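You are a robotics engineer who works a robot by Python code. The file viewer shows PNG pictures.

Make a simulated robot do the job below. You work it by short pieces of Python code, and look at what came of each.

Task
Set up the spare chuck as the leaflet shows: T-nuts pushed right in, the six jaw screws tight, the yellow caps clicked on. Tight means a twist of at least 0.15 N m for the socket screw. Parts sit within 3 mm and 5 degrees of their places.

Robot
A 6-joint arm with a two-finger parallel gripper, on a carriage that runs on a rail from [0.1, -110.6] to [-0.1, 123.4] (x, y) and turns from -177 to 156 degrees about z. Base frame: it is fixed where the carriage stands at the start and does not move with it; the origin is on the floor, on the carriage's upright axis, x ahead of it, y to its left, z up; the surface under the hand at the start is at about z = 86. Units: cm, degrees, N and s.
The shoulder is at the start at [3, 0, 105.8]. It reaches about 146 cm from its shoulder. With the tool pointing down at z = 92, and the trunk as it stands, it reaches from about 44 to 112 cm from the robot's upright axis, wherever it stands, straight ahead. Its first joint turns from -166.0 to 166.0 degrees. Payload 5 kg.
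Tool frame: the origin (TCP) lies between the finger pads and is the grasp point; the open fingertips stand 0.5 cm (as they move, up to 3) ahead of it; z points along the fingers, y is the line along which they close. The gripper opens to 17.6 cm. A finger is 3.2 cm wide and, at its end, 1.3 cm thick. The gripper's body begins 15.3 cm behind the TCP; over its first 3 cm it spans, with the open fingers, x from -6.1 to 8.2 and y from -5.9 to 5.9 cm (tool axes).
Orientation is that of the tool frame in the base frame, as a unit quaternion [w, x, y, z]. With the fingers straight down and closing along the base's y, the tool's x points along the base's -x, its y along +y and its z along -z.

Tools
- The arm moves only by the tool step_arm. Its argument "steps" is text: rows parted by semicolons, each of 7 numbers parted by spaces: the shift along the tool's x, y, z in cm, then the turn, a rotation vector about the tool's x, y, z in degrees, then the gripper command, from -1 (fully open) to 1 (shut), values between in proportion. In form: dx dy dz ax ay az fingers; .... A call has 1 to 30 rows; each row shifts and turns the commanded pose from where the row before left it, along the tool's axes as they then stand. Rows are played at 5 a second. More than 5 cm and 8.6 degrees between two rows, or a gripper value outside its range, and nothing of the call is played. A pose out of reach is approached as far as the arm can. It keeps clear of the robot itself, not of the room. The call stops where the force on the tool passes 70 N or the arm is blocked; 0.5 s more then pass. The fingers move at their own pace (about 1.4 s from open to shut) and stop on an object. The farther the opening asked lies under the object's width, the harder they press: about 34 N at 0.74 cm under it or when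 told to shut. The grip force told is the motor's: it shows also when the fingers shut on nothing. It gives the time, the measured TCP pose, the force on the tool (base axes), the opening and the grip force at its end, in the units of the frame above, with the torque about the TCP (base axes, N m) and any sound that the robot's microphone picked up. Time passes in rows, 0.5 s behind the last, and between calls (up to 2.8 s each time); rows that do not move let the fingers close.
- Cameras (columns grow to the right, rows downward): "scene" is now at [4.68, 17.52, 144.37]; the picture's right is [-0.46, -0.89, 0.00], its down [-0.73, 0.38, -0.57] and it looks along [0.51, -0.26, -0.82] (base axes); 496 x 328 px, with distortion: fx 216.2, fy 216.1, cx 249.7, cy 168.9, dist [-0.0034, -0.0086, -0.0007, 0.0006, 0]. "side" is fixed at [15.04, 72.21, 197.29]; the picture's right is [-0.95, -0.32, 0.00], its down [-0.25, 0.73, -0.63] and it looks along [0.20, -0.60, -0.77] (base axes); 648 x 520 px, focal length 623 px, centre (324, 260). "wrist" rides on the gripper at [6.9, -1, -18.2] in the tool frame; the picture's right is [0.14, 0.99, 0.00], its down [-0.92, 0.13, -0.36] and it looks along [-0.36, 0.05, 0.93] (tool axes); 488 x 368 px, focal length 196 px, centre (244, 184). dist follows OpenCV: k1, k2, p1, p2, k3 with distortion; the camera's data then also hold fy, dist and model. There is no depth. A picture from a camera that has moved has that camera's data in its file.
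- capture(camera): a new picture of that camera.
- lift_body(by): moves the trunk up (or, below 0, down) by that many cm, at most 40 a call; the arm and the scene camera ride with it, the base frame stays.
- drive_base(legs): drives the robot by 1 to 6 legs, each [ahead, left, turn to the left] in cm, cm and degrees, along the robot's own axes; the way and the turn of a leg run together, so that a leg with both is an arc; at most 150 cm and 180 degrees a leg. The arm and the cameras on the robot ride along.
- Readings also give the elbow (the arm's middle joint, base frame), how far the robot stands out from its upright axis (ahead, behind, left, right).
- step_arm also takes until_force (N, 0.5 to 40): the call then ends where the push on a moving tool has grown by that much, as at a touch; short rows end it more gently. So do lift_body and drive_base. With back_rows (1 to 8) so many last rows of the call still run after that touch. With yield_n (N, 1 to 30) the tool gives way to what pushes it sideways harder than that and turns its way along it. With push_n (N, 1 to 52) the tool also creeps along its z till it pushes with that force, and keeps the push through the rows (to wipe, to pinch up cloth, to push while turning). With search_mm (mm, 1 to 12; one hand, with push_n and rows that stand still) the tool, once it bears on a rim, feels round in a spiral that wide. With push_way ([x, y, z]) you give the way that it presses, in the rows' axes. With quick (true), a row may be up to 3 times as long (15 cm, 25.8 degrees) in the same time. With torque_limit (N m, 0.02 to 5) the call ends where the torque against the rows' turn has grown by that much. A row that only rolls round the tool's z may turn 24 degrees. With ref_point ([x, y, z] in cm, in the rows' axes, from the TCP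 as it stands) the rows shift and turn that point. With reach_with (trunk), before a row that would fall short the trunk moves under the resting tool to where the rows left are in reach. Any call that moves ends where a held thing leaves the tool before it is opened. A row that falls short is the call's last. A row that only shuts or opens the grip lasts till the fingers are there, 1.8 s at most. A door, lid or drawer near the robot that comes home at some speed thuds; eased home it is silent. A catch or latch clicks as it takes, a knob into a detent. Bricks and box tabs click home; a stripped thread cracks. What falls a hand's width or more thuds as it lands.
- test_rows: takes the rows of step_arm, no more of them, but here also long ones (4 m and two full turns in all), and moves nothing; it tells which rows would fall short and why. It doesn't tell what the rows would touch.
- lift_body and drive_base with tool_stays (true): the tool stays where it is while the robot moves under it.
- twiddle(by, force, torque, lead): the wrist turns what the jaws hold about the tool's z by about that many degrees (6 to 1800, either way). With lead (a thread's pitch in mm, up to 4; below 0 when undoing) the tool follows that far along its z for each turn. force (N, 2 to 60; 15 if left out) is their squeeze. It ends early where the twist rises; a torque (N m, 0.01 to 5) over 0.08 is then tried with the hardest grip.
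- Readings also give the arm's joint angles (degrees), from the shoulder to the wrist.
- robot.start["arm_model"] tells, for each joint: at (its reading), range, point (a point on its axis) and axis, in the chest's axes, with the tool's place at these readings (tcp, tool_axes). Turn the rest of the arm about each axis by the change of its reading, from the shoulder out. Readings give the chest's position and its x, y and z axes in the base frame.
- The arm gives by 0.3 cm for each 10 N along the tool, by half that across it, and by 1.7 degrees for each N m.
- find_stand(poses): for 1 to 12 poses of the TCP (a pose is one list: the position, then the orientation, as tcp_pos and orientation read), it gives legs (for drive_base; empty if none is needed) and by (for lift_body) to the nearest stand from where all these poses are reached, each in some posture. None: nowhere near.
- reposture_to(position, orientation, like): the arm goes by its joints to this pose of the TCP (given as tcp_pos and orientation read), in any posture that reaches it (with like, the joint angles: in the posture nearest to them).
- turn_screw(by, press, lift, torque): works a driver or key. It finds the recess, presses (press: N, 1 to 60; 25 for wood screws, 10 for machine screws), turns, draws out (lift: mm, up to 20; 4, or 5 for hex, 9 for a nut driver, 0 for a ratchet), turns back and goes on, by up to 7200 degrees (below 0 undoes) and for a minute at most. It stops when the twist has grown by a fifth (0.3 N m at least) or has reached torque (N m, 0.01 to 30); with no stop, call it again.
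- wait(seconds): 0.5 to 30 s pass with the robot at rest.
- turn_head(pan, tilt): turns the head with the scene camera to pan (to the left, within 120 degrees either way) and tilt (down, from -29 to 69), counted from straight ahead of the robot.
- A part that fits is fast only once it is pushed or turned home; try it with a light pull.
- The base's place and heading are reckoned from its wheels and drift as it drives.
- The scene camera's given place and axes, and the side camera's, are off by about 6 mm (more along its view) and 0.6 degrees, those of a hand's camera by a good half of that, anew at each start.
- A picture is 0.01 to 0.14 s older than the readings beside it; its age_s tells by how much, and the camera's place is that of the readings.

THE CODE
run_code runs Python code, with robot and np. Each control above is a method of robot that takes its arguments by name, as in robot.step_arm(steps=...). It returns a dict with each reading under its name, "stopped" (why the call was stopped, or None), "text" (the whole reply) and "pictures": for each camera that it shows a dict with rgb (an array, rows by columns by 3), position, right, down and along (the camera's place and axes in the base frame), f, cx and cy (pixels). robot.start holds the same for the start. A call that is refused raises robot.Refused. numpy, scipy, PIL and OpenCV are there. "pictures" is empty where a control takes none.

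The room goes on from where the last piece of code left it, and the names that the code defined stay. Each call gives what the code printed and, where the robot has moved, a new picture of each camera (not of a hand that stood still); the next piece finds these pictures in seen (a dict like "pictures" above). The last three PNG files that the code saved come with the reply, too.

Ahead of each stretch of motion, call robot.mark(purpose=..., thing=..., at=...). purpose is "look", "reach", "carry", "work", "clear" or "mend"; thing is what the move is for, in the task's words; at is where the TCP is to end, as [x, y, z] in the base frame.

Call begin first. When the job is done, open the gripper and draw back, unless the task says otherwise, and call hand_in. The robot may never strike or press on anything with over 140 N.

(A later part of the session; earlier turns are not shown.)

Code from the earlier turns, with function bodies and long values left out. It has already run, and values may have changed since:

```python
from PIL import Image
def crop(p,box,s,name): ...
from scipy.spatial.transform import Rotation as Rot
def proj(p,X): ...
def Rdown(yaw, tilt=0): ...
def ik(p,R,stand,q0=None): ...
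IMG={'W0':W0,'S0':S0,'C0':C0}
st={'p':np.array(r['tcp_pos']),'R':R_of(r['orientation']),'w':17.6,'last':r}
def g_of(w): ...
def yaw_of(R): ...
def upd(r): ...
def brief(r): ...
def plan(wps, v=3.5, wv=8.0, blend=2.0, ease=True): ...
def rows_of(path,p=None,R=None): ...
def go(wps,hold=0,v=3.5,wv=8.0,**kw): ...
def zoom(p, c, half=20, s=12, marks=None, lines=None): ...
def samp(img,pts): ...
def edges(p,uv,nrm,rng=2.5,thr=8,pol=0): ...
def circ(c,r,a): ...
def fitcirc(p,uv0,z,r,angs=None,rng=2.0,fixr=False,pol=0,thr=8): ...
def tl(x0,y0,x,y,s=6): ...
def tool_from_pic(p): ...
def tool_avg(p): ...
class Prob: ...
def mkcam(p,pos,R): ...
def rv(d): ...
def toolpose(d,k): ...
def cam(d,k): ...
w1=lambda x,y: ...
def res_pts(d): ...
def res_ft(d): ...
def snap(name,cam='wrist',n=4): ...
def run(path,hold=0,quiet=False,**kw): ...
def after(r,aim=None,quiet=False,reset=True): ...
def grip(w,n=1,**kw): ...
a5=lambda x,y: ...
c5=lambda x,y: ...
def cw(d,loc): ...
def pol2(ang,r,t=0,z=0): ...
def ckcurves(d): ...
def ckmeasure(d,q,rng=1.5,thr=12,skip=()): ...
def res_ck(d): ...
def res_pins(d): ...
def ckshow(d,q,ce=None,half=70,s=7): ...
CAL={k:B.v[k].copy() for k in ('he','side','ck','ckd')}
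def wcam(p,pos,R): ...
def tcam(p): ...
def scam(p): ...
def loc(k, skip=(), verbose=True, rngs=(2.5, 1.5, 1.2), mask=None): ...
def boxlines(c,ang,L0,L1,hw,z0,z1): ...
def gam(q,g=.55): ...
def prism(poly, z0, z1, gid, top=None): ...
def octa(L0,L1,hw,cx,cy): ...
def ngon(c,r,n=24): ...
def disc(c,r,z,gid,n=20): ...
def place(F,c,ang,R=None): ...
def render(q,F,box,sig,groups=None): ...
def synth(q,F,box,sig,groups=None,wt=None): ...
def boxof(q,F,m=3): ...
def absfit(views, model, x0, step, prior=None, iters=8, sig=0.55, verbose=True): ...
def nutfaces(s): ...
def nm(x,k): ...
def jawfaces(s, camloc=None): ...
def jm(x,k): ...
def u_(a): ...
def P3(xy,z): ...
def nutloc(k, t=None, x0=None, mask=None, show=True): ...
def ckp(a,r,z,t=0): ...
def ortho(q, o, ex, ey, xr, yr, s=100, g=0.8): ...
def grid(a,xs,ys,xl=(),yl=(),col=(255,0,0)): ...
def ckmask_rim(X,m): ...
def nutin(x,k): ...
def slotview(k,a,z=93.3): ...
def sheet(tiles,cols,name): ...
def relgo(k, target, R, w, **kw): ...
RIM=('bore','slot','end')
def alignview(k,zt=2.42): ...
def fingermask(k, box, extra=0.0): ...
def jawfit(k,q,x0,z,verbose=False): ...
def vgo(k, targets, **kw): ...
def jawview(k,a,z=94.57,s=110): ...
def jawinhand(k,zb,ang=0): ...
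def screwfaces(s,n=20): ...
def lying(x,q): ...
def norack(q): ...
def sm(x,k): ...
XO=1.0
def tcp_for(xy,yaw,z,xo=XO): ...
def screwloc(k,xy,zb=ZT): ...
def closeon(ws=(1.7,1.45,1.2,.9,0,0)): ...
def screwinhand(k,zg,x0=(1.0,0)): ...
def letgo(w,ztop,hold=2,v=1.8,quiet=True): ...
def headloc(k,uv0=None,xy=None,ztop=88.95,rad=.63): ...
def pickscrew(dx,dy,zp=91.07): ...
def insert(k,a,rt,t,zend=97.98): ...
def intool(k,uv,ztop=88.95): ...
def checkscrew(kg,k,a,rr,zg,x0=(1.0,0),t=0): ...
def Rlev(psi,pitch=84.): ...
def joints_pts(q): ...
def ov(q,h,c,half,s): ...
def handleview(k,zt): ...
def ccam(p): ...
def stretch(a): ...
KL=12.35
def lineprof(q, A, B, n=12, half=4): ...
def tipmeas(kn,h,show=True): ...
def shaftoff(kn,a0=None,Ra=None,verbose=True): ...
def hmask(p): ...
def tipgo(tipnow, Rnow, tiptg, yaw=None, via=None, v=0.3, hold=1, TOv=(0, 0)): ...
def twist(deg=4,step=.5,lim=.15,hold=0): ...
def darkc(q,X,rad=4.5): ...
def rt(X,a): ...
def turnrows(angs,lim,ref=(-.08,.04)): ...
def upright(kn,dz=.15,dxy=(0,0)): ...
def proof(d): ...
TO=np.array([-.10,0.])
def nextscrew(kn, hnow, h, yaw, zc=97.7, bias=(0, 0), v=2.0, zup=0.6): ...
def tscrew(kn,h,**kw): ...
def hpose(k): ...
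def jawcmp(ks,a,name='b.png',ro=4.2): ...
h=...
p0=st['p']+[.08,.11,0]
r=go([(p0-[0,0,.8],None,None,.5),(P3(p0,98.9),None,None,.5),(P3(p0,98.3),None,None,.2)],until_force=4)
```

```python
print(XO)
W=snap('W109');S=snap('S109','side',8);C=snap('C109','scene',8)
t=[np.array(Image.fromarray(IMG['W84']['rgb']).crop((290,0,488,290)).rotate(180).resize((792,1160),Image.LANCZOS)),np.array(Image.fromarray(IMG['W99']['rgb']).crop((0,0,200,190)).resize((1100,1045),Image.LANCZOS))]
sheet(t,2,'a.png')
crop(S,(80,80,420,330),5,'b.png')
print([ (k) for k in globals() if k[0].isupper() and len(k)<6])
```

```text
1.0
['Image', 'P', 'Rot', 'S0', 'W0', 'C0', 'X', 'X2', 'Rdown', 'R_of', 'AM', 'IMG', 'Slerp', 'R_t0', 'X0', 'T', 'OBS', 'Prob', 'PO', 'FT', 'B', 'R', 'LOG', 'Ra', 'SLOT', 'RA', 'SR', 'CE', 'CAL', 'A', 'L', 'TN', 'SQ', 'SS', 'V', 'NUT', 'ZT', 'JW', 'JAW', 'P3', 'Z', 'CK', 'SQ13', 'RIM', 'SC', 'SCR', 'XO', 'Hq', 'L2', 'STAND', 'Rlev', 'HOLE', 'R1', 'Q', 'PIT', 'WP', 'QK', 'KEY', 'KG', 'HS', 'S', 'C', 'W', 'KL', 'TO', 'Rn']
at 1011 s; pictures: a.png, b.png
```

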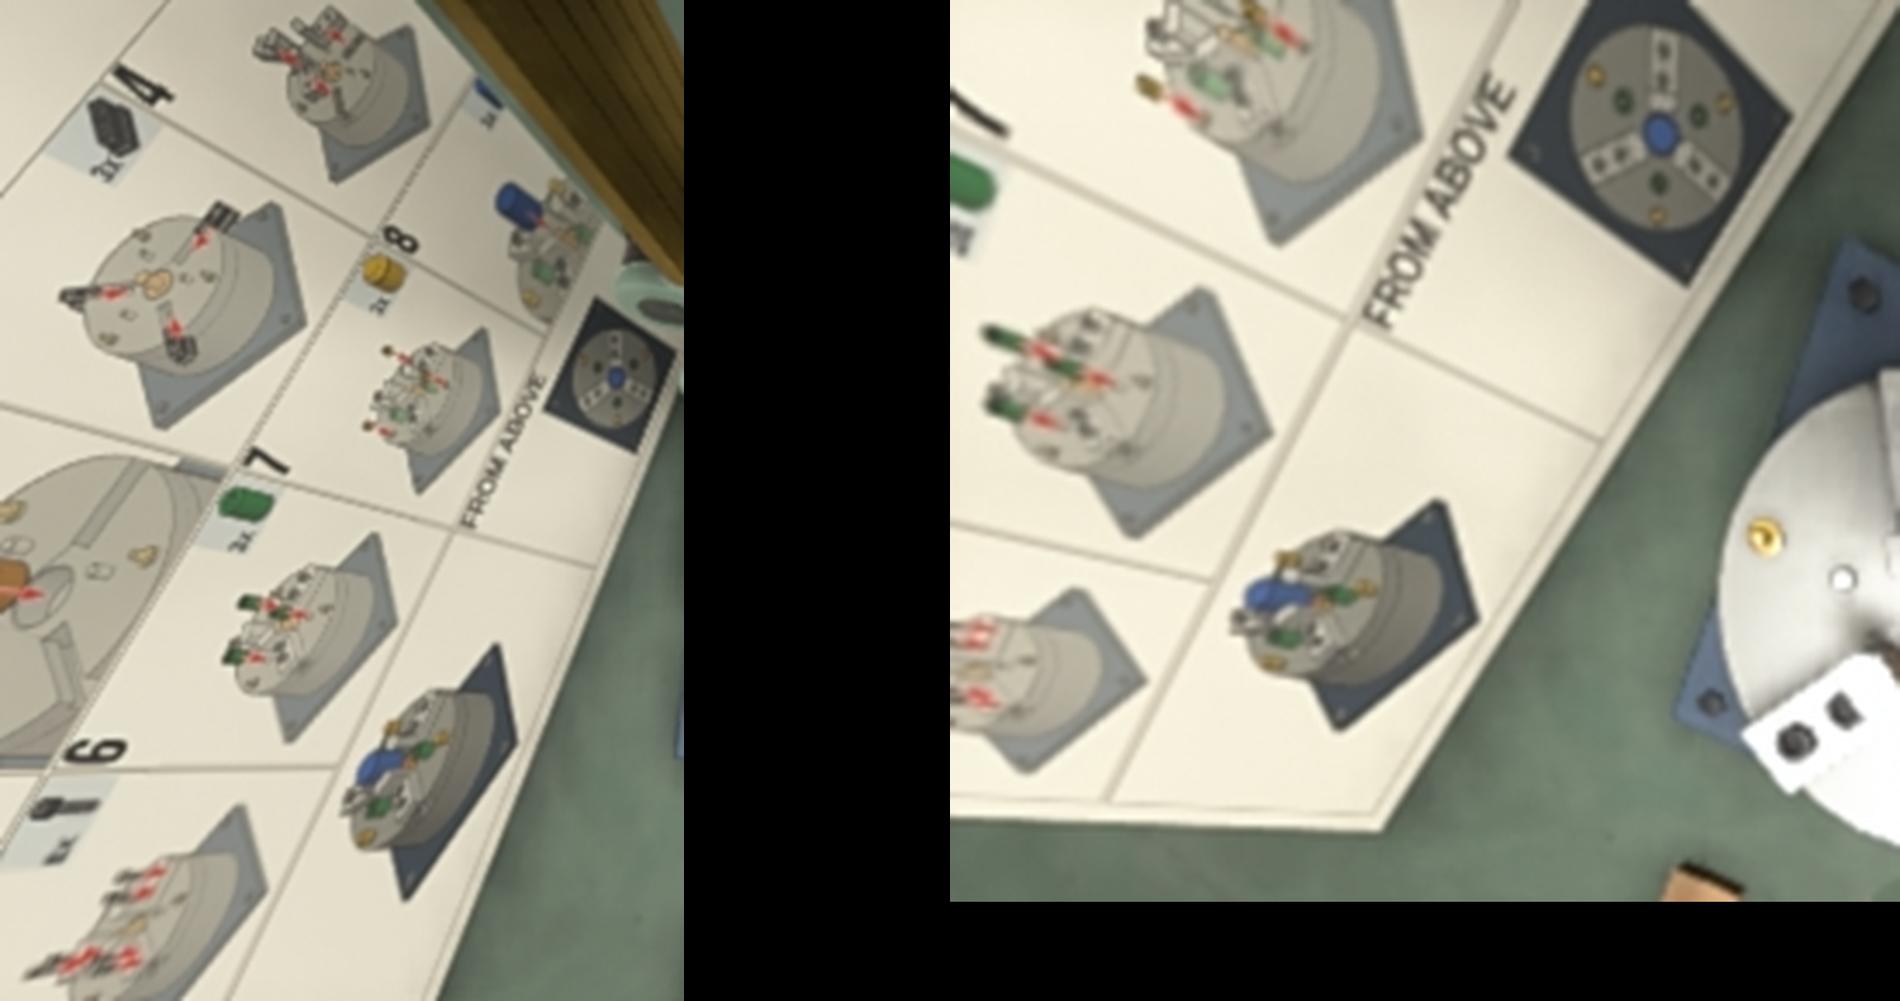

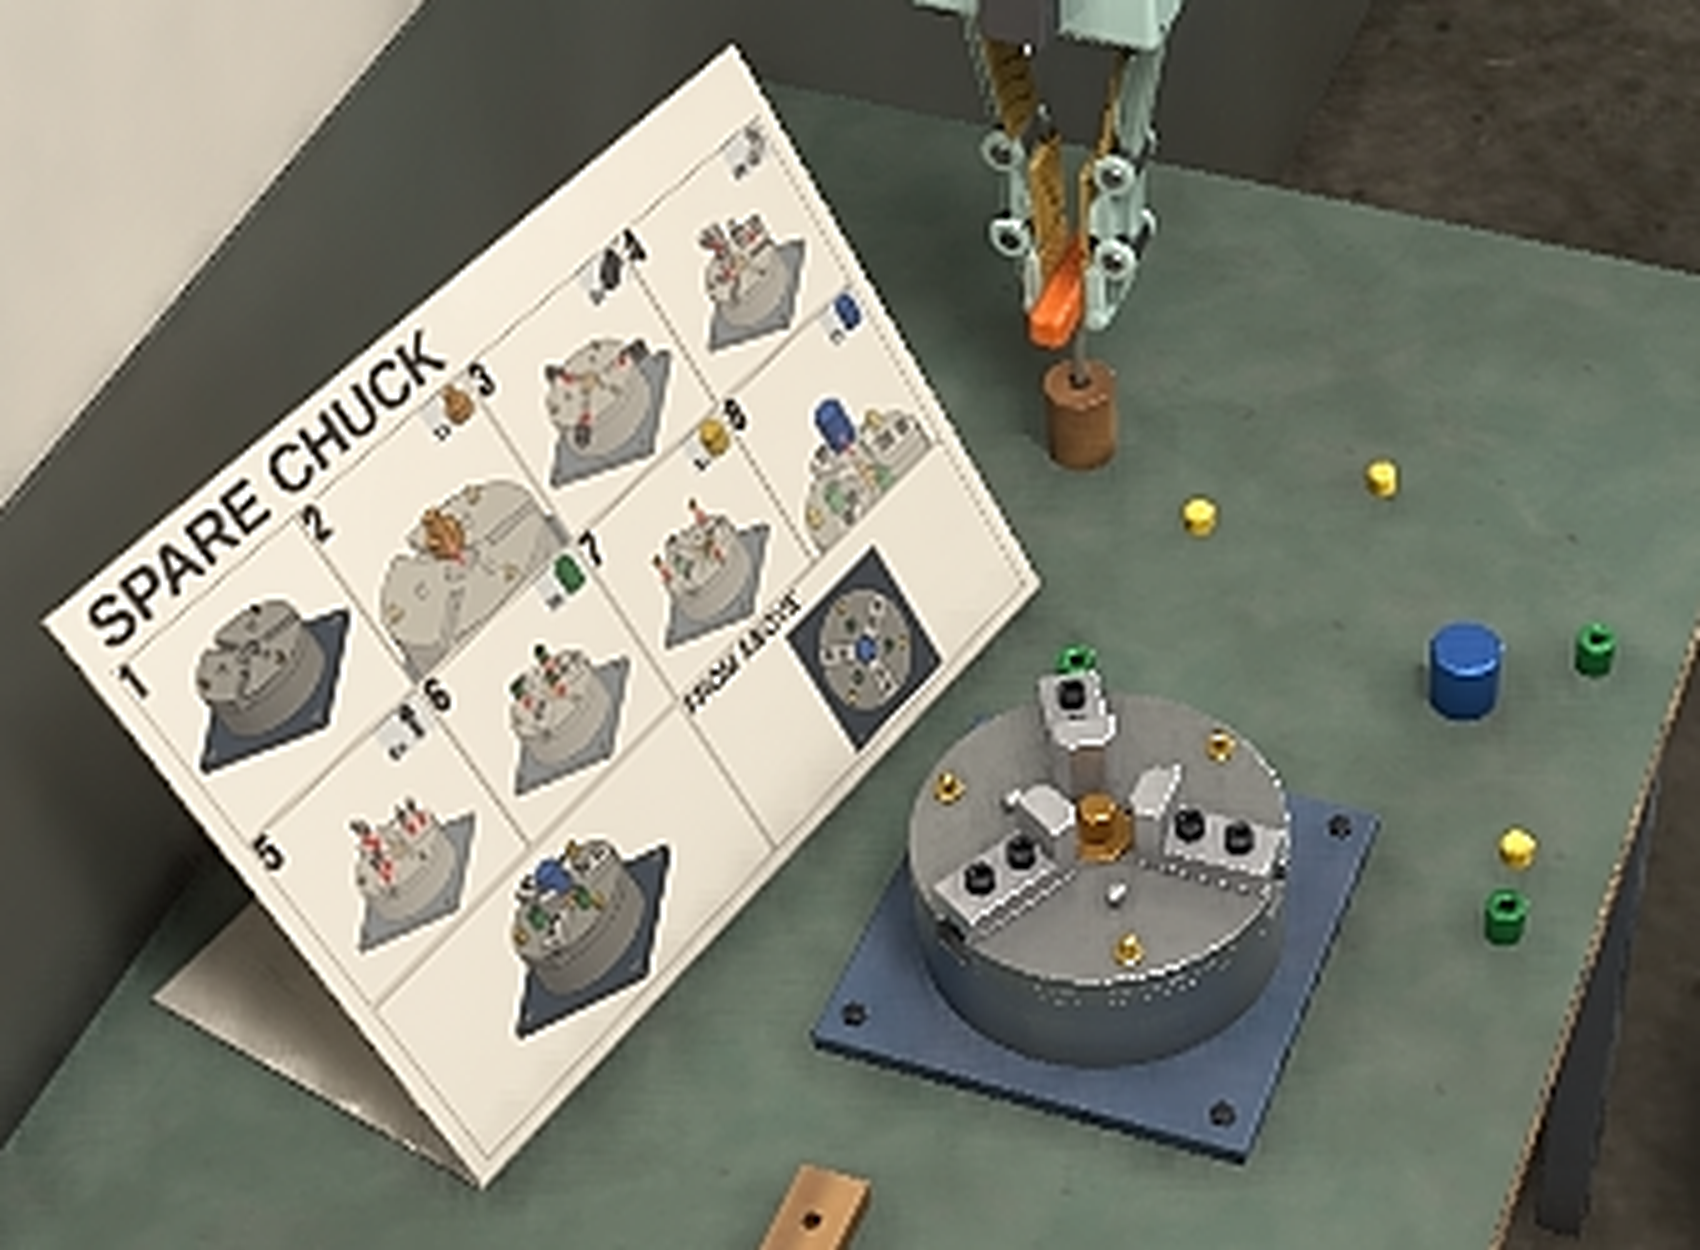

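```python
st['p']=np.array([60.16,-39.52,98.3]); st['R']=Rdown(90)
robot.mark(purpose='clear',thing='hex key, back in its stand',at=[60.16,-39.52,103.0])
p0=st['p'].copy()
run([(p0,st['R'],2.4),(p0,st['R'],3.4),(p0,st['R'],4.0)],quiet=True)
go([(P3(p0,103.0),None,4.0)],v=1.6,quiet=True)
G=[np.array([54.5,-23.55]),np.array([31.3,-32.85]),np.array([31.05,-15.5])]
tg=tcp_for(G[0],60,93.0,-1.0)
robot.mark(purpose='reach',thing='first green sleeve',at=[float(tg[0]),float(tg[1]),89.95])
r=go([((57.0,-32.5,103.0),Rdown(78),3.6),(tg+[.3,-.8,4],Rdown(62),3.4),(tg,Rdown(60),3.4,1.6)],v=3.2,hold=1)
W=snap('W110'); c,tl=headloc('W110',xy=G[0],ztop=87.83,rad=.875)
S=snap('S110','side',4)
sheet([tl,zoom(gam(W,.8),(248,165),45,7),zoom(S,(296,150),35,9)],3,'a.png')
```

```text
t 1016.4 p [53.75, -24.45, 93.05] yaw 60.16 z [-0.001, -0.005, -1.0] F [-0.4, 0.7, -0.3] M [-0.06, 0.06, 0.01] w 3.54 gf 0.0 stop None
   | joints allow a turn about the tool's z of: [190.0, -150.0]
   aim [ 54.   -24.42  93.  ] err [-0.25 -0.03  0.05] [-0.25 -0.15 -0.07] [-0.31  0.08  0.16] [-0.18  0.07  0.17]
W110 head [ 54.444 -23.55   87.83 ] [244.412 176.368] rms 0.21 in tool [-1.198 -0.12   5.153]
at 1016 s; pictures: scene, wrist, side, a.png
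```

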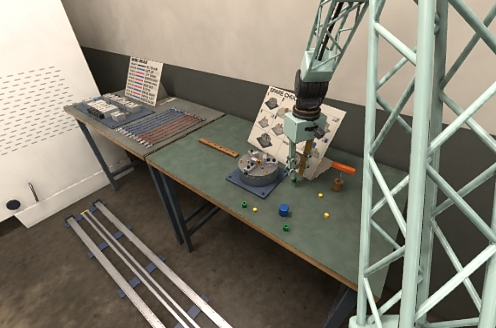

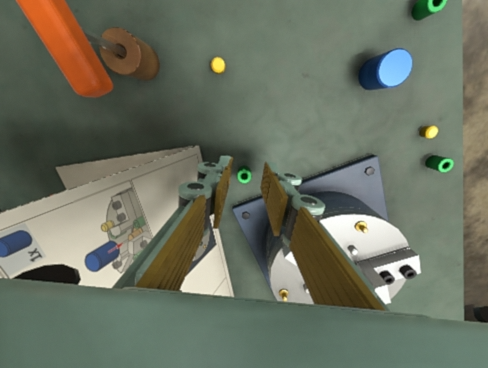

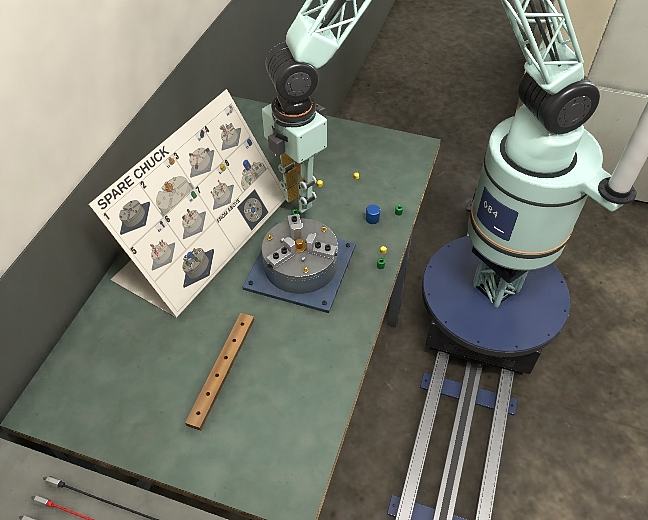

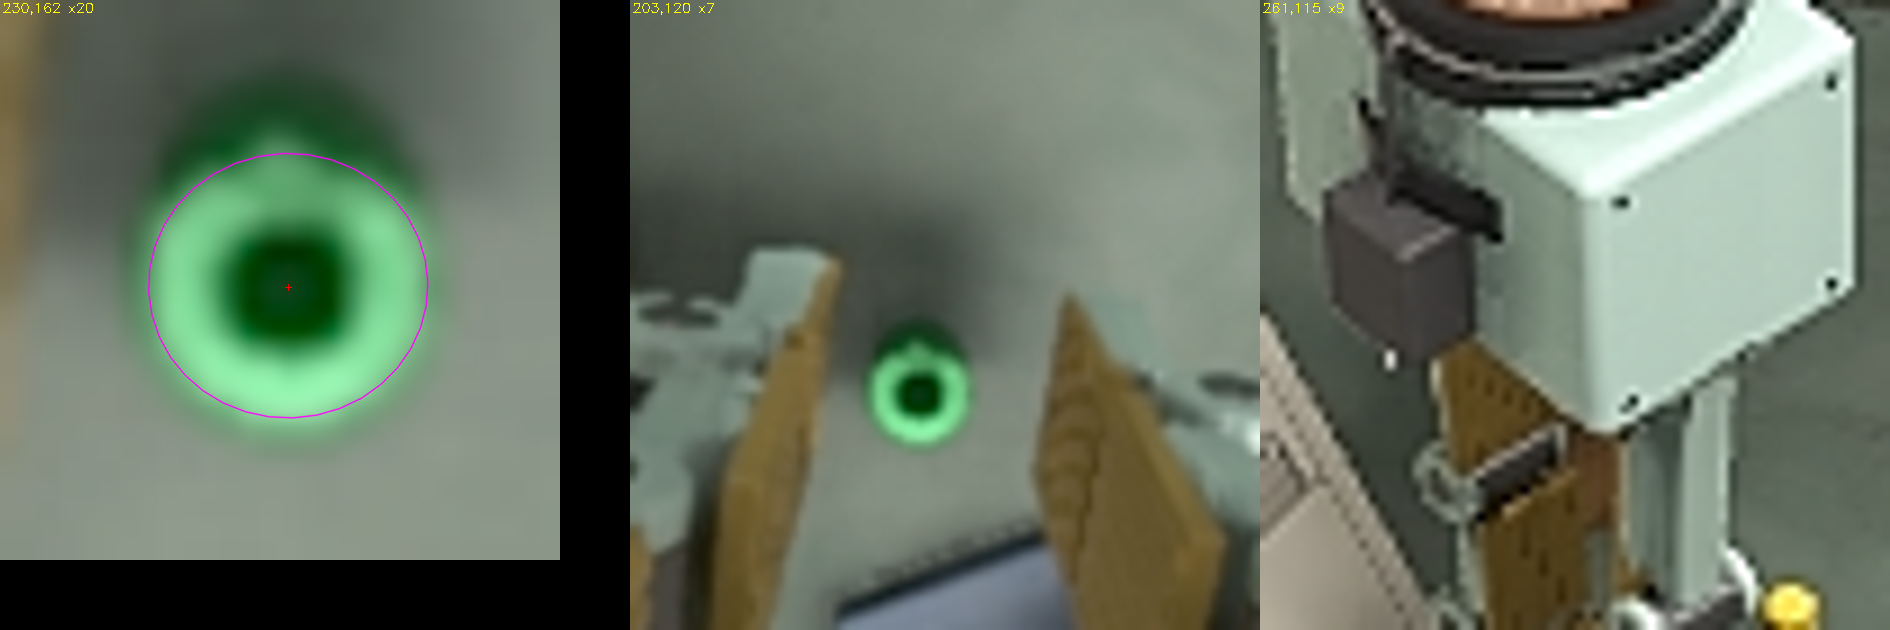

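```python
def descend(k,c,yaw,xo,z,w,v=1.0):
    # c: the part's top centre in picture k's frame
    tg=tcp_for(c[:2],yaw,z,xo); a=IMG[k]['T'][0]
    return vgo(k,[(P3(tg,z+(a[2]-z)*.55),Rdown(yaw),w,v),(tg,None,w,v*.8)],hold=0)
r=descend('W110',c,60,-.95,89.95,2.7)
r=closeon((2.2,1.95,1.7,1.4,1.0,0,0))
W=snap('W111'); c,tl=headloc('W111',xy=c[:2],ztop=87.83,rad=.9)
sheet([tl,zoom(gam(W,.8),(248,175),35,9)],3,'a.png')
```

```text
t 1017.7 p [54.21, -24.39, 89.93] yaw 60.16 z [-0.002, -0.004, -1.0] F [0.0, -0.2, 0.1] M [0.04, 0.0, 0.04] w 2.77 gf 0.0 stop None
   | joints allow a turn about the tool's z of: [190.0, -150.0]
   aim [ 53.97 -24.37  89.95] err [ 0.24 -0.02 -0.02] [ 0.13  0.02 -0.02] [-0.21  0.14  0.16] [-0.24  0.05  0.1 ]
t 1019.4 p [54.23, -24.39, 89.93] yaw 60.16 z [-0.002, -0.001, -1.0] F [-0.1, -0.4, 0.1] M [-0.05, -0.01, 0.04] w 1.67 gf 31.5 stop None
   | mean force: [-0.14, 0.06, -0.02]
   | joints allow a turn about the tool's z of: [190.0, -150.0]
   aim [ 53.97 -24.37  89.95] err [ 0.26 -0.02 -0.02] [ 0.15  0.02 -0.03] [-0.06  0.1   0.16] [-0.24  0.04  0.11]
W111 head [ 54.665 -23.62   87.83 ] [245.577 183.039] rms 0.52 in tool [-0.903 -0.051  2.093]
at 1019 s; pictures: scene, wrist, side, a.png
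```

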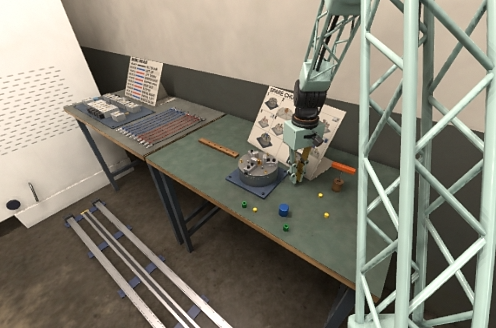

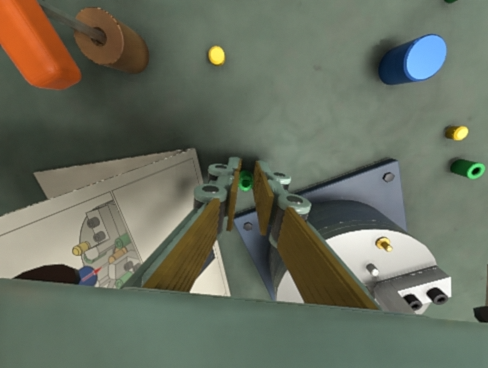

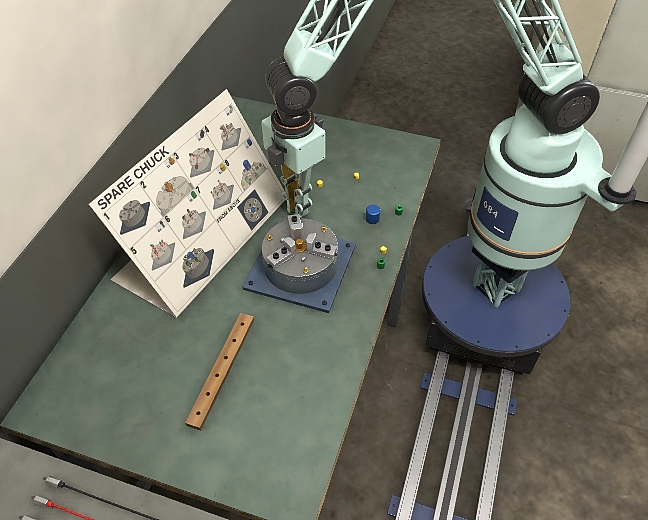

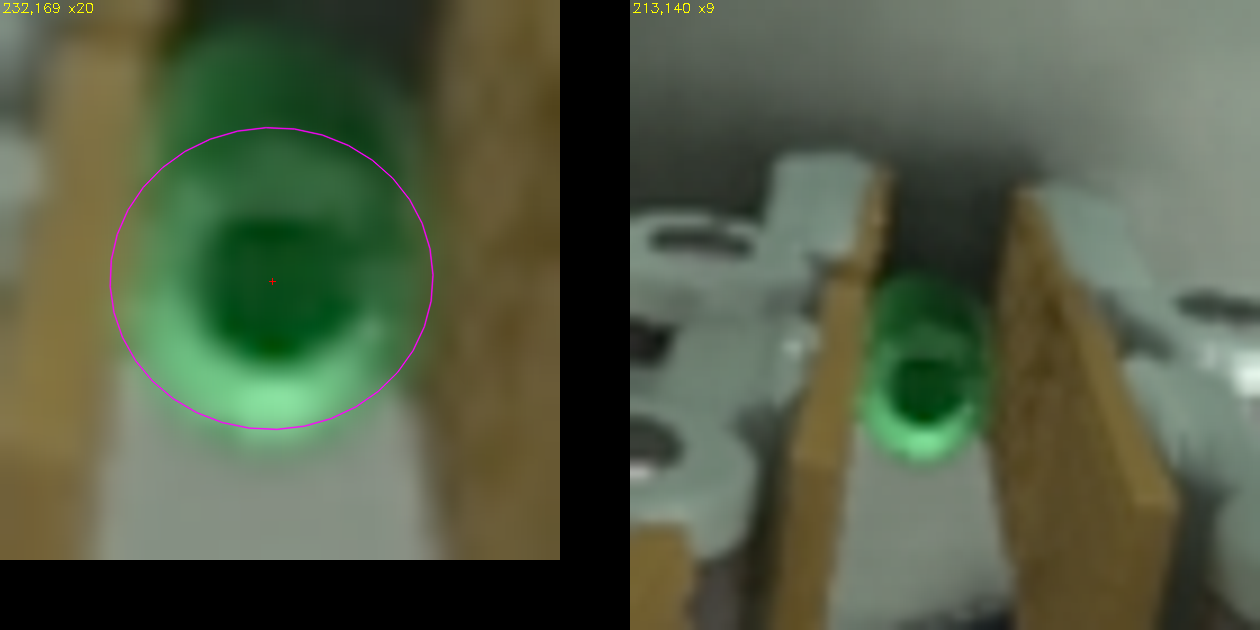

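```python
def sleeve_in_tool(k,zt,uv0,show=True):
    # zt: the top's z in the tool frame; fit the hole and the far rim
    p=IMG[k]; Rf=Rot.from_quat([0,1,0,0]); q=wcam(p,np.zeros(3),Rf)
    f=fitcirc(q,uv0,-zt,.44,rng=1.8,thr=2,pol=1); g=fitcirc(q,f['uv'],-zt,.87,angs=np.arange(-50,51,10.),rng=1.8,thr=2,fixr=True)
    o=Rf.inv().apply(f['c']); print(k,'hole in tool',o,'r %.2f rms %.2f n %d'%(f['r'],f['rms'],f['n']),'rim',Rf.inv().apply(g['c']))
    return o,zoom(gam(p,.7),f['uv'],14,20,[f['uv']],[f['line'],g['line']]),f['uv']
o,tl,uvh=sleeve_in_tool('W111',2.1,(245.95,183.55))
PIN={a:ckp(a,4.10,94.0) for a in (0,120,-120)}
tg=P3(PIN[-120],99.05)-Rdown(60).apply([o[0],o[1],0]); print(tg)
robot.mark(purpose='carry',thing='first green sleeve onto its pin',at=[float(tg[0]),float(tg[1]),97.27])
st['p']=st['p']+[.15,0,0]
p0=st['p'].copy()
r=go([(P3(p0,93.0),None,None,2.0),(p0+[-1.5,1.6,9.3],None,None),(P3(tg,101.0)+[1.5,-2,0],None,None),(P3(tg,100.3),None,None,1.6),(tg,None,None,1.0)],v=3,hold=1)
W=snap('W112'); loc('W112',skip=RIM); o2,tl2,_=sleeve_in_tool('W112',2.1,uvh)
a0,Ra=W['T']; b=a0+Ra.apply([o2[0],o2[1],4.03]); print('bottom',b,'pin',PIN[-120],b-PIN[-120])
S=snap('S112','side',4); qs=scam(S)
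sheet([tl,tl2,ckshow(CAL,W['q'],W['ce'],70,5),zoom(qs,proj(qs,PIN[-120])[0],25,12,proj(qs,[b,PIN[-120]]))],2,'a.png')
```

```text
W111 hole in tool [-0.966 -0.02   2.1  ] r 0.46 rms 0.20 n 36 rim [-0.921 -0.08   2.1  ]
[ 45.56  -13.924  99.05 ]
t 1022.1 p [45.53, -13.88, 98.95] yaw 60.16 z [-0.002, -0.004, -1.0] F [0.4, -0.4, -0.3] M [-0.01, 0.0, 0.0] w 1.67 gf 31.1 stop None
   | joints allow a turn about the tool's z of: [180.0, -160.0]
   aim [ 45.56 -13.92  99.05] err [-0.03  0.04 -0.1 ] [-0.06  0.   -0.16] [-0.21  0.14  0.16] [-0.11  0.13  0.16]
W112 pose [ 45.569 -13.973  98.935] e [ 0.056 -0.072  0.015 -0.004 -0.012 -0.002] n 67 med 0.09 vs cmd [ 0.009 -0.049 -0.115] [-0.168  0.123  0.158]
W112 hole in tool [-1.087 -0.021  2.1  ] r 0.38 rms 0.34 n 36 rim [-0.966 -0.053  2.1  ]
bottom [ 46.119 -13.052  94.901] pin [ 46.06  -13.098  94.   ] [0.06  0.045 0.901]
at 1022 s; pictures: scene, wrist, side, a.png
```

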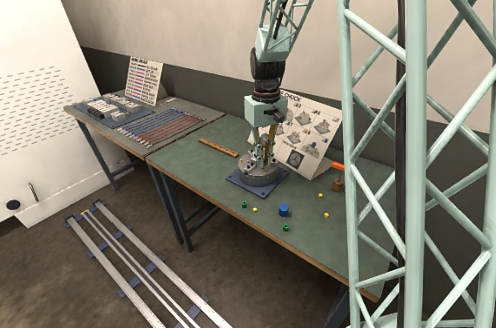

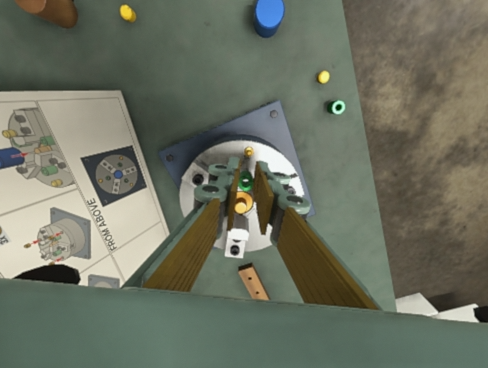

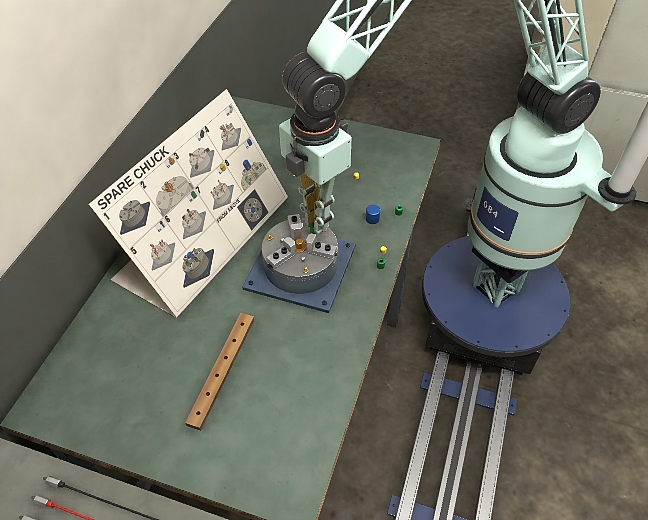

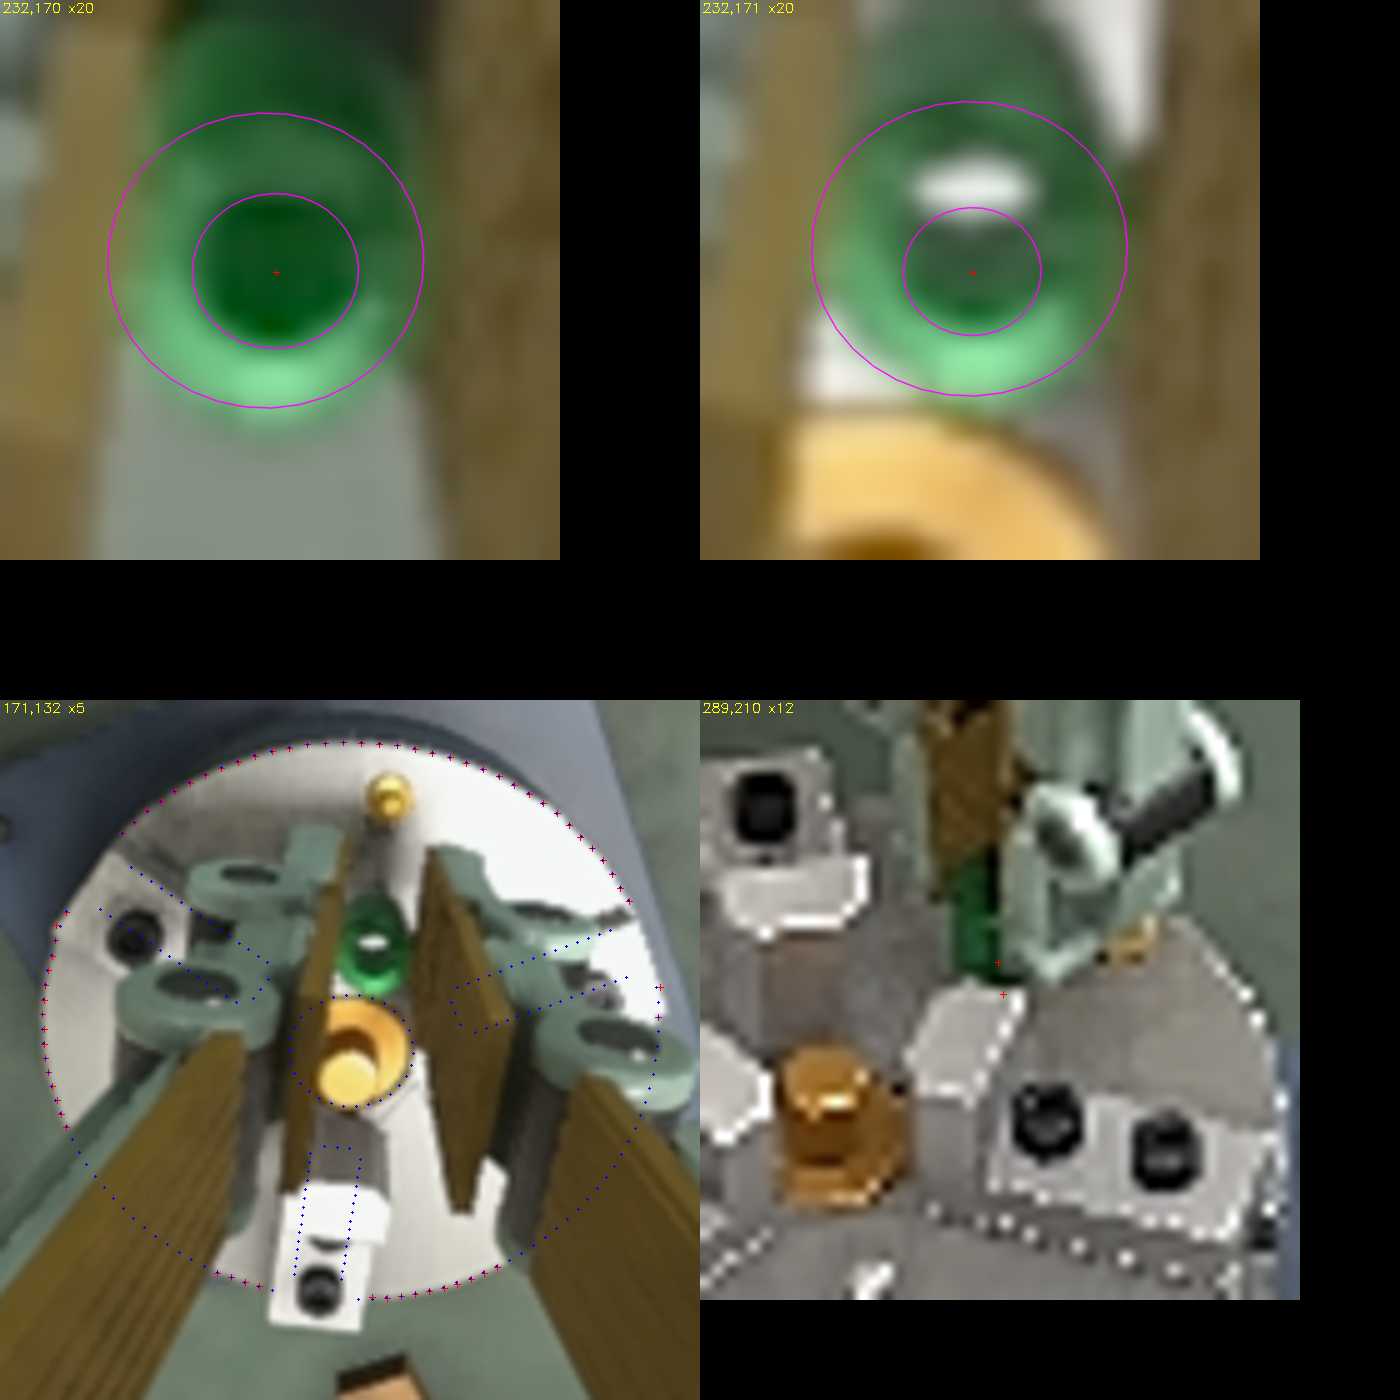

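```python
def lower(k,o,target,zend,zslow,uf=4,yaw=None,v1=.45,v2=.25):
    a0,Ra=IMG[k]['T']; b=a0+Ra.apply([o[0],o[1],3.9]); d=np.r_[target[:2]-b[:2],0]; print('shift',d)
    p0=st['p']+d; R=st['R']
    r=go([(P3(p0,st['p'][2]-.35),None,None,v1),(P3(p0,zslow),None,None,v1),(P3(p0,zend),None,None,v2)],until_force=uf)
    if r['stopped']: st['p']=P3(p0,st['p'][2]); st['R']=R
    print([l for l in r['text'].split('\n') if l.split(':')[0] not in r]); return r
r=lower('W112',o,PIN[-120],97.15,98.3)
```

```text
shift [0.001 0.06  0.   ]
t 1024.3 p [45.63, -13.76, 97.22] yaw 60.16 z [-0.002, -0.004, -1.0] F [0.8, -1.6, 1.1] M [0.02, -0.01, 0.0] w 1.67 gf 31.4 stop stopped in row 9: the force on the tool changed by as much as was asked; the commanded pose now lies on the row's line, as far along as the tool got
   | joints allow a turn about the tool's z of: [180.0, -160.0]
   | stopped in row 9: the force on the tool changed by as much as was asked; the commanded pose now lies on the row's line, as far along as the tool got
   aim [ 45.56 -13.86  97.15] err [0.07 0.1  0.07] [-0.02  0.18  0.13] [-0.21  0.14  0.16] [-0.18  0.18  0.11]
[]
at 1024 s; pictures: scene, wrist, side
```

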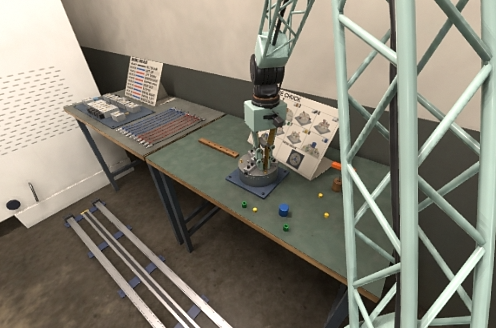

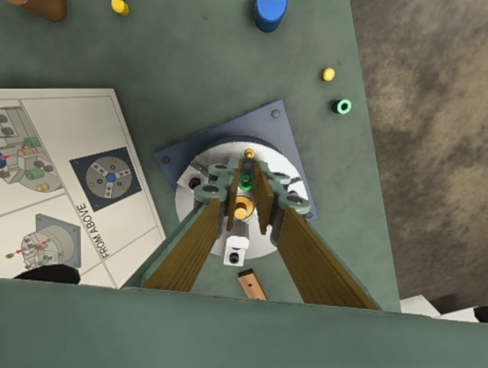

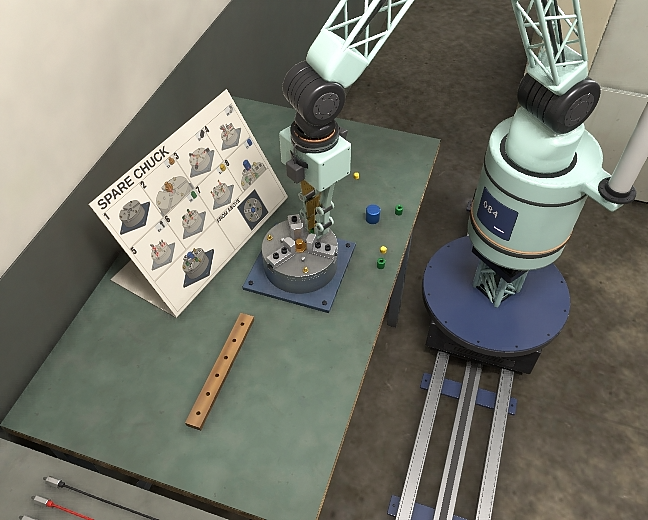

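```python
robot.mark(purpose='clear',thing='first green sleeve',at=[float(st['p'][0]),float(st['p'][1]),101.0])
p0=st['p'].copy()
run([(p0,st['R'],2.2),(p0,st['R'],2.5)],quiet=True)
go([(P3(p0,100.8),None,2.5)],v=1.6,quiet=True)
tg=tcp_for(G[1],30,93.4,1.0)
robot.mark(purpose='reach',thing='second green sleeve',at=[float(tg[0]),float(tg[1]),89.95])
r=go([((41.0,-20.0,101.0),Rdown(50),3.0),(tg+[.8,1.2,3.2],Rdown(32),3.4),(tg,Rdown(30),3.4,1.6)],v=3.2,hold=1)
W=snap('W113'); c,tl=headloc('W113',xy=G[1],ztop=87.83,rad=.9)
S=snap('S113','side',4); C=snap('C113','scene',4); qs=scam(S); qc=ccam(C)
sheet([tl,zoom(qs,proj(qs,PIN[-120])[0],22,14,None,[proj(qs,circ(P3(PIN[-120],95.15),.87,np.arange(0,361,10.)))]),zoom(qc,proj(qc,PIN[-120])[0],22,14,None,[proj(qc,circ(P3(PIN[-120],z),.87,np.arange(0,361,10.))) for z in (93.2,95.15)])],3,'a.png')
```

```text
t 1029.8 p [32.25, -32.36, 93.39] yaw 30.13 z [0.001, 0.002, -1.0] F [-0.2, 0.7, 0.1] M [0.0, 0.06, -0.01] w 3.36 gf 0.1 stop None
   | joints allow a turn about the tool's z of: [150.0, -190.0]
   aim [ 32.17 -32.35  93.4 ] err [ 0.08 -0.01 -0.01] [ 0.16 -0.07 -0.07] [ 0.14 -0.08  0.13] [-0.01 -0.08  0.19]
W113 head [ 31.328 -32.886  87.83 ] [248.307 158.056] rms 0.41 in tool [1.09  0.051 5.527]
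at 1030 s; pictures: scene, wrist, side, a.png
```

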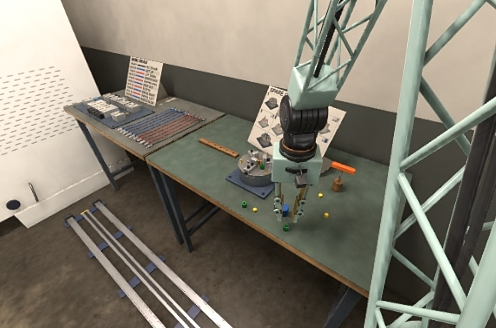

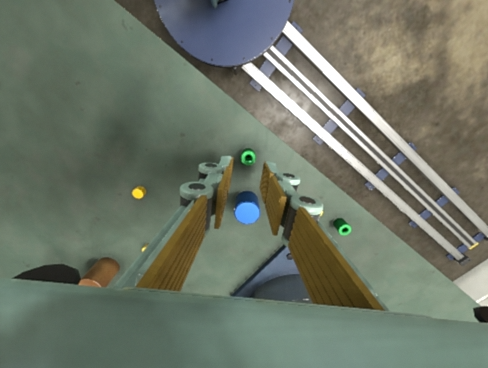

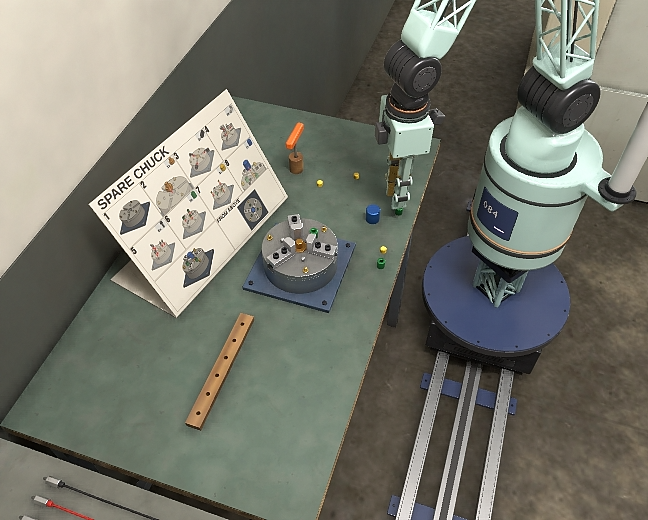

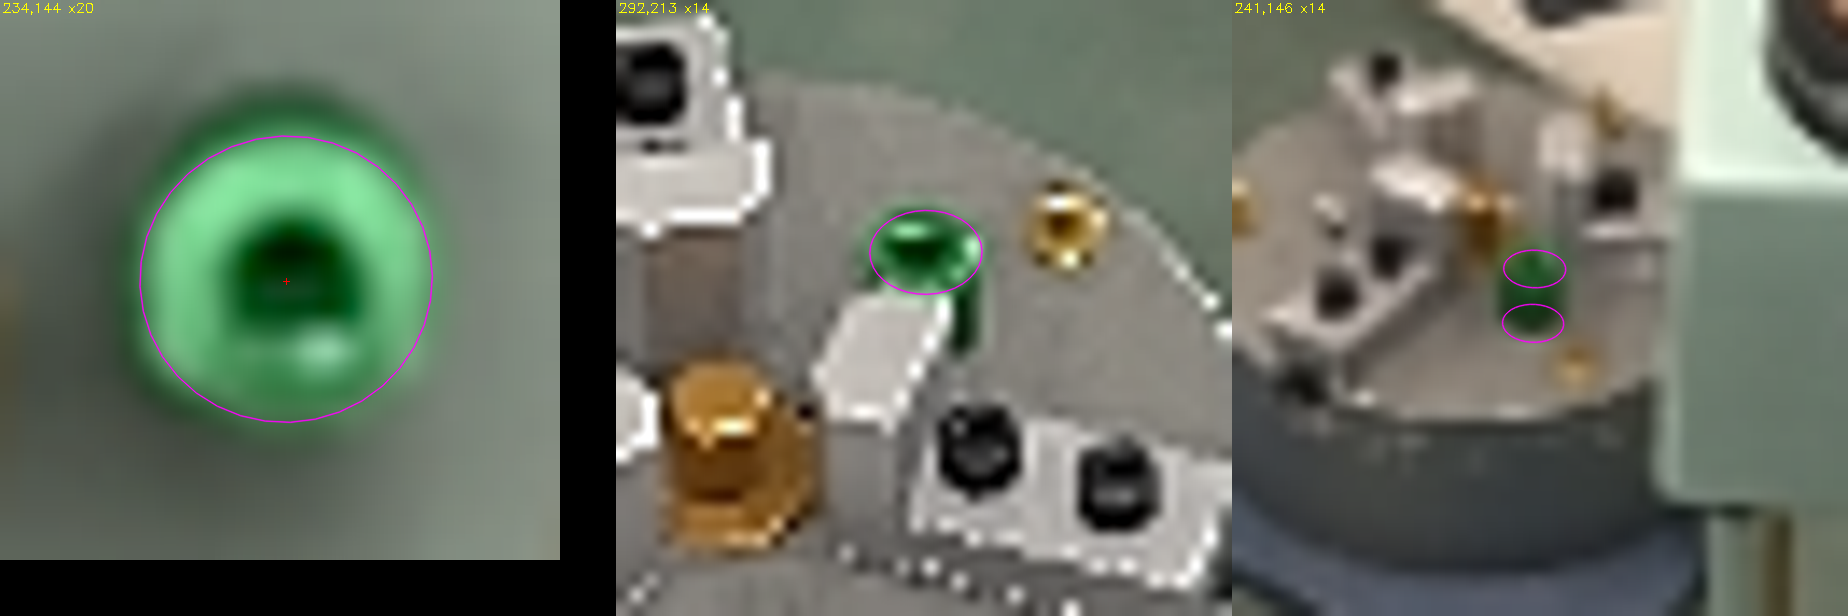

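```python
r=descend('W113',c,30,.95,89.95,2.7)
r=closeon((2.2,1.95,1.7,1.4,1.0,0,0))
W=snap('W114'); uv0=proj(tcam(W),[.95,0,2.1])[0]; o,tl,uvh=sleeve_in_tool('W114',2.1,uv0)
sheet([tl,zoom(gam(W,.8),(248,168),35,9)],3,'a.png')
```

```text
t 1031.0 p [31.88, -32.28, 90.14] yaw 30.13 z [0.0, 0.0, -1.0] F [-0.2, 0.2, -0.2] M [-0.01, 0.0, 0.0] w 2.76 gf 0.2 stop None
   | joints allow a turn about the tool's z of: [150.0, -190.0]
   aim [ 32.15 -32.41  89.95] err [-0.27  0.13  0.19] [-0.15  0.13  0.13] [0.   0.   0.13] [-0.11  0.08  0.08]
t 1033.4 p [31.87, -32.28, 90.14] yaw 30.13 z [0.0, 0.0, -1.0] F [-0.2, 0.0, 0.1] M [-0.01, 0.0, -0.01] w 1.7 gf 25.7 stop None
   | mean force: [-0.06, 0.23, -0.01]
   | joints allow a turn about the tool's z of: [150.0, -190.0]
   aim [ 32.15 -32.41  89.95] err [-0.28  0.13  0.19] [-0.15  0.13  0.14] [0.   0.   0.13] [-0.1   0.07  0.07]
W114 hole in tool [ 1.028 -0.04   2.1  ] r 0.40 rms 0.27 n 36 rim [0.927 0.024 2.1  ]
at 1033 s; pictures: scene, wrist, side, a.png
```

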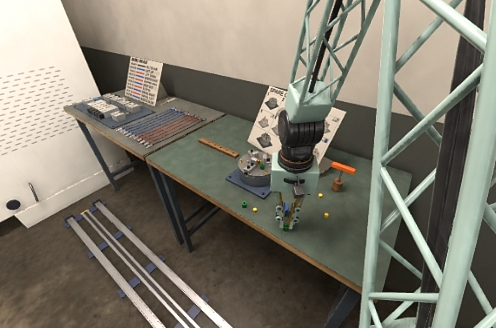

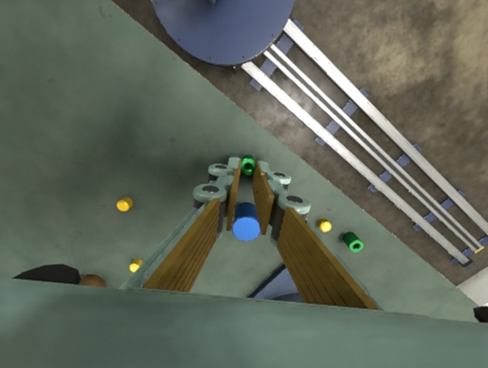

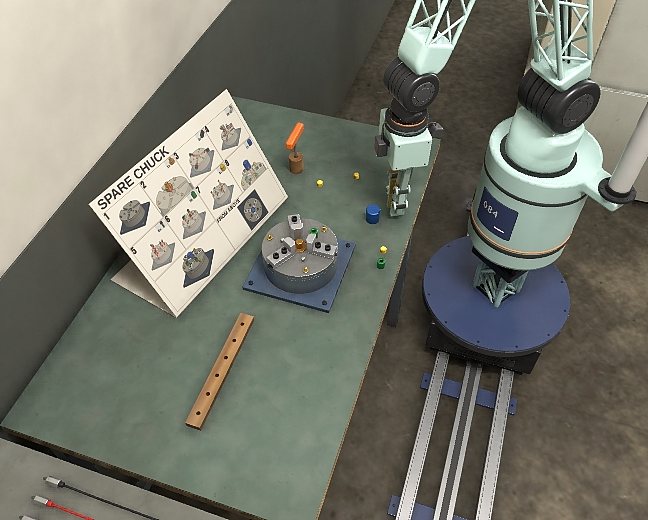

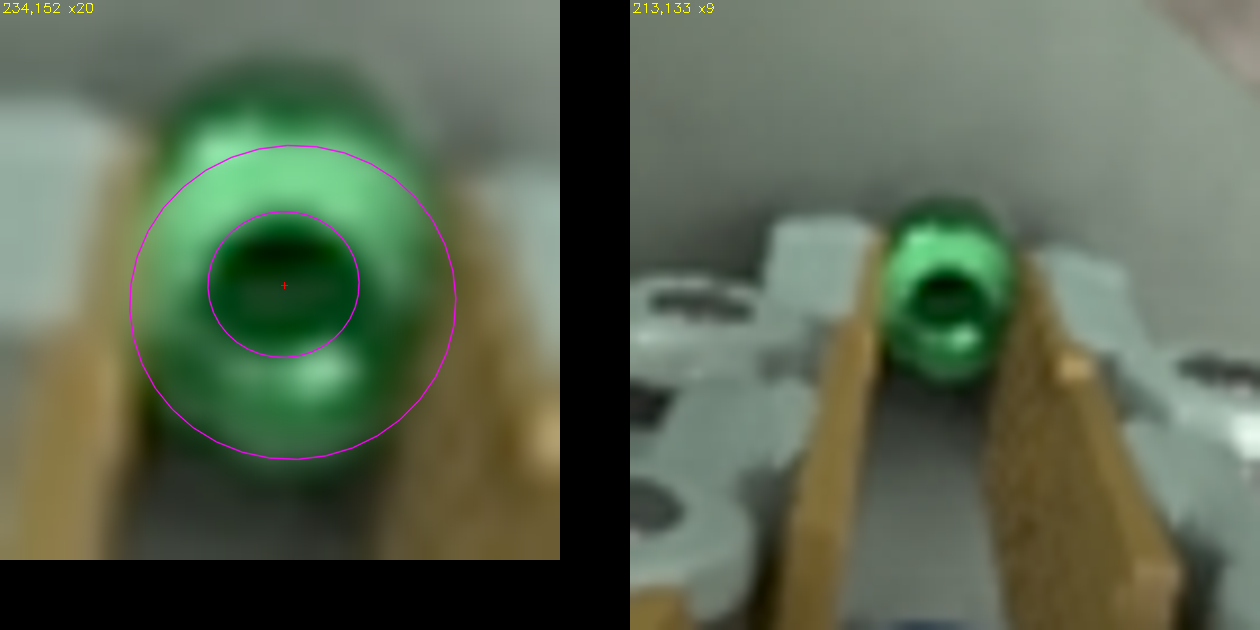

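```python
o=np.array([.94,-.02,2.28])
tg=P3(PIN[0],99.2)-Rdown(0).apply([o[0],o[1],0]); print(tg)
robot.mark(purpose='carry',thing='second green sleeve onto its pin',at=[float(tg[0]),float(tg[1]),97.43])
st['p']=st['p']+[-.1,.08,.1]
p0=st['p'].copy()
r=go([(P3(p0,94.2),None,None,2.0),(p0+[3,3.3,9.5],Rdown(25),None),((42,-21,102.0),Rdown(15),None),(P3(tg,102.0)+[-1.5,-1.8,0],Rdown(2),None),(P3(tg,100.8),Rdown(0),None,1.6),(tg,None,None,1.0)],v=3.2,hold=1)
W=snap('W115'); loc('W115',skip=RIM); o2,tl2,_=sleeve_in_tool('W115',2.28,uvh)
a0,Ra=W['T']; b=a0+Ra.apply([o[0],o[1],4.21]); print('bottom',b,'pin',PIN[0],b-PIN[0])
S=snap('S115','side',4); qs=scam(S)
sheet([tl,tl2,ckshow(CAL,W['q'],W['ce'],70,5),zoom(qs,proj(qs,PIN[0])[0],25,12,proj(qs,[b,PIN[0]]))],2,'a.png')
```

```text
[53.15  -9.527 99.2  ]
t 1037.5 p [53.21, -9.46, 99.19] yaw 0.11 z [-0.002, 0.002, -1.0] F [0.4, 0.3, 1.1] M [0.0, 0.0, -0.02] w 1.7 gf 25.8 stop None
   | joints allow a turn about the tool's z of: [120.0, -220.0]
   aim [53.15 -9.53 99.2 ] err [ 0.06  0.07 -0.01] [0.08 0.03 0.03] [0.11 0.11 0.11] [0.13 0.1  0.14]
W115 pose [53.186 -9.547 99.234] e [-0.031 -0.066  0.024 -0.007  0.     0.002] n 78 med 0.14 vs cmd [ 0.036 -0.019  0.034] [0.115 0.109 0.131]
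W115 hole in tool [ 0.942 -0.031  2.28 ] r 0.47 rms 0.35 n 34 rim [ 0.933 -0.036  2.28 ]
bottom [52.238 -9.56  95.025] pin [52.21  -9.547 94.   ] [ 0.028 -0.013  1.025]
at 1037 s; pictures: scene, wrist, side, a.png
```

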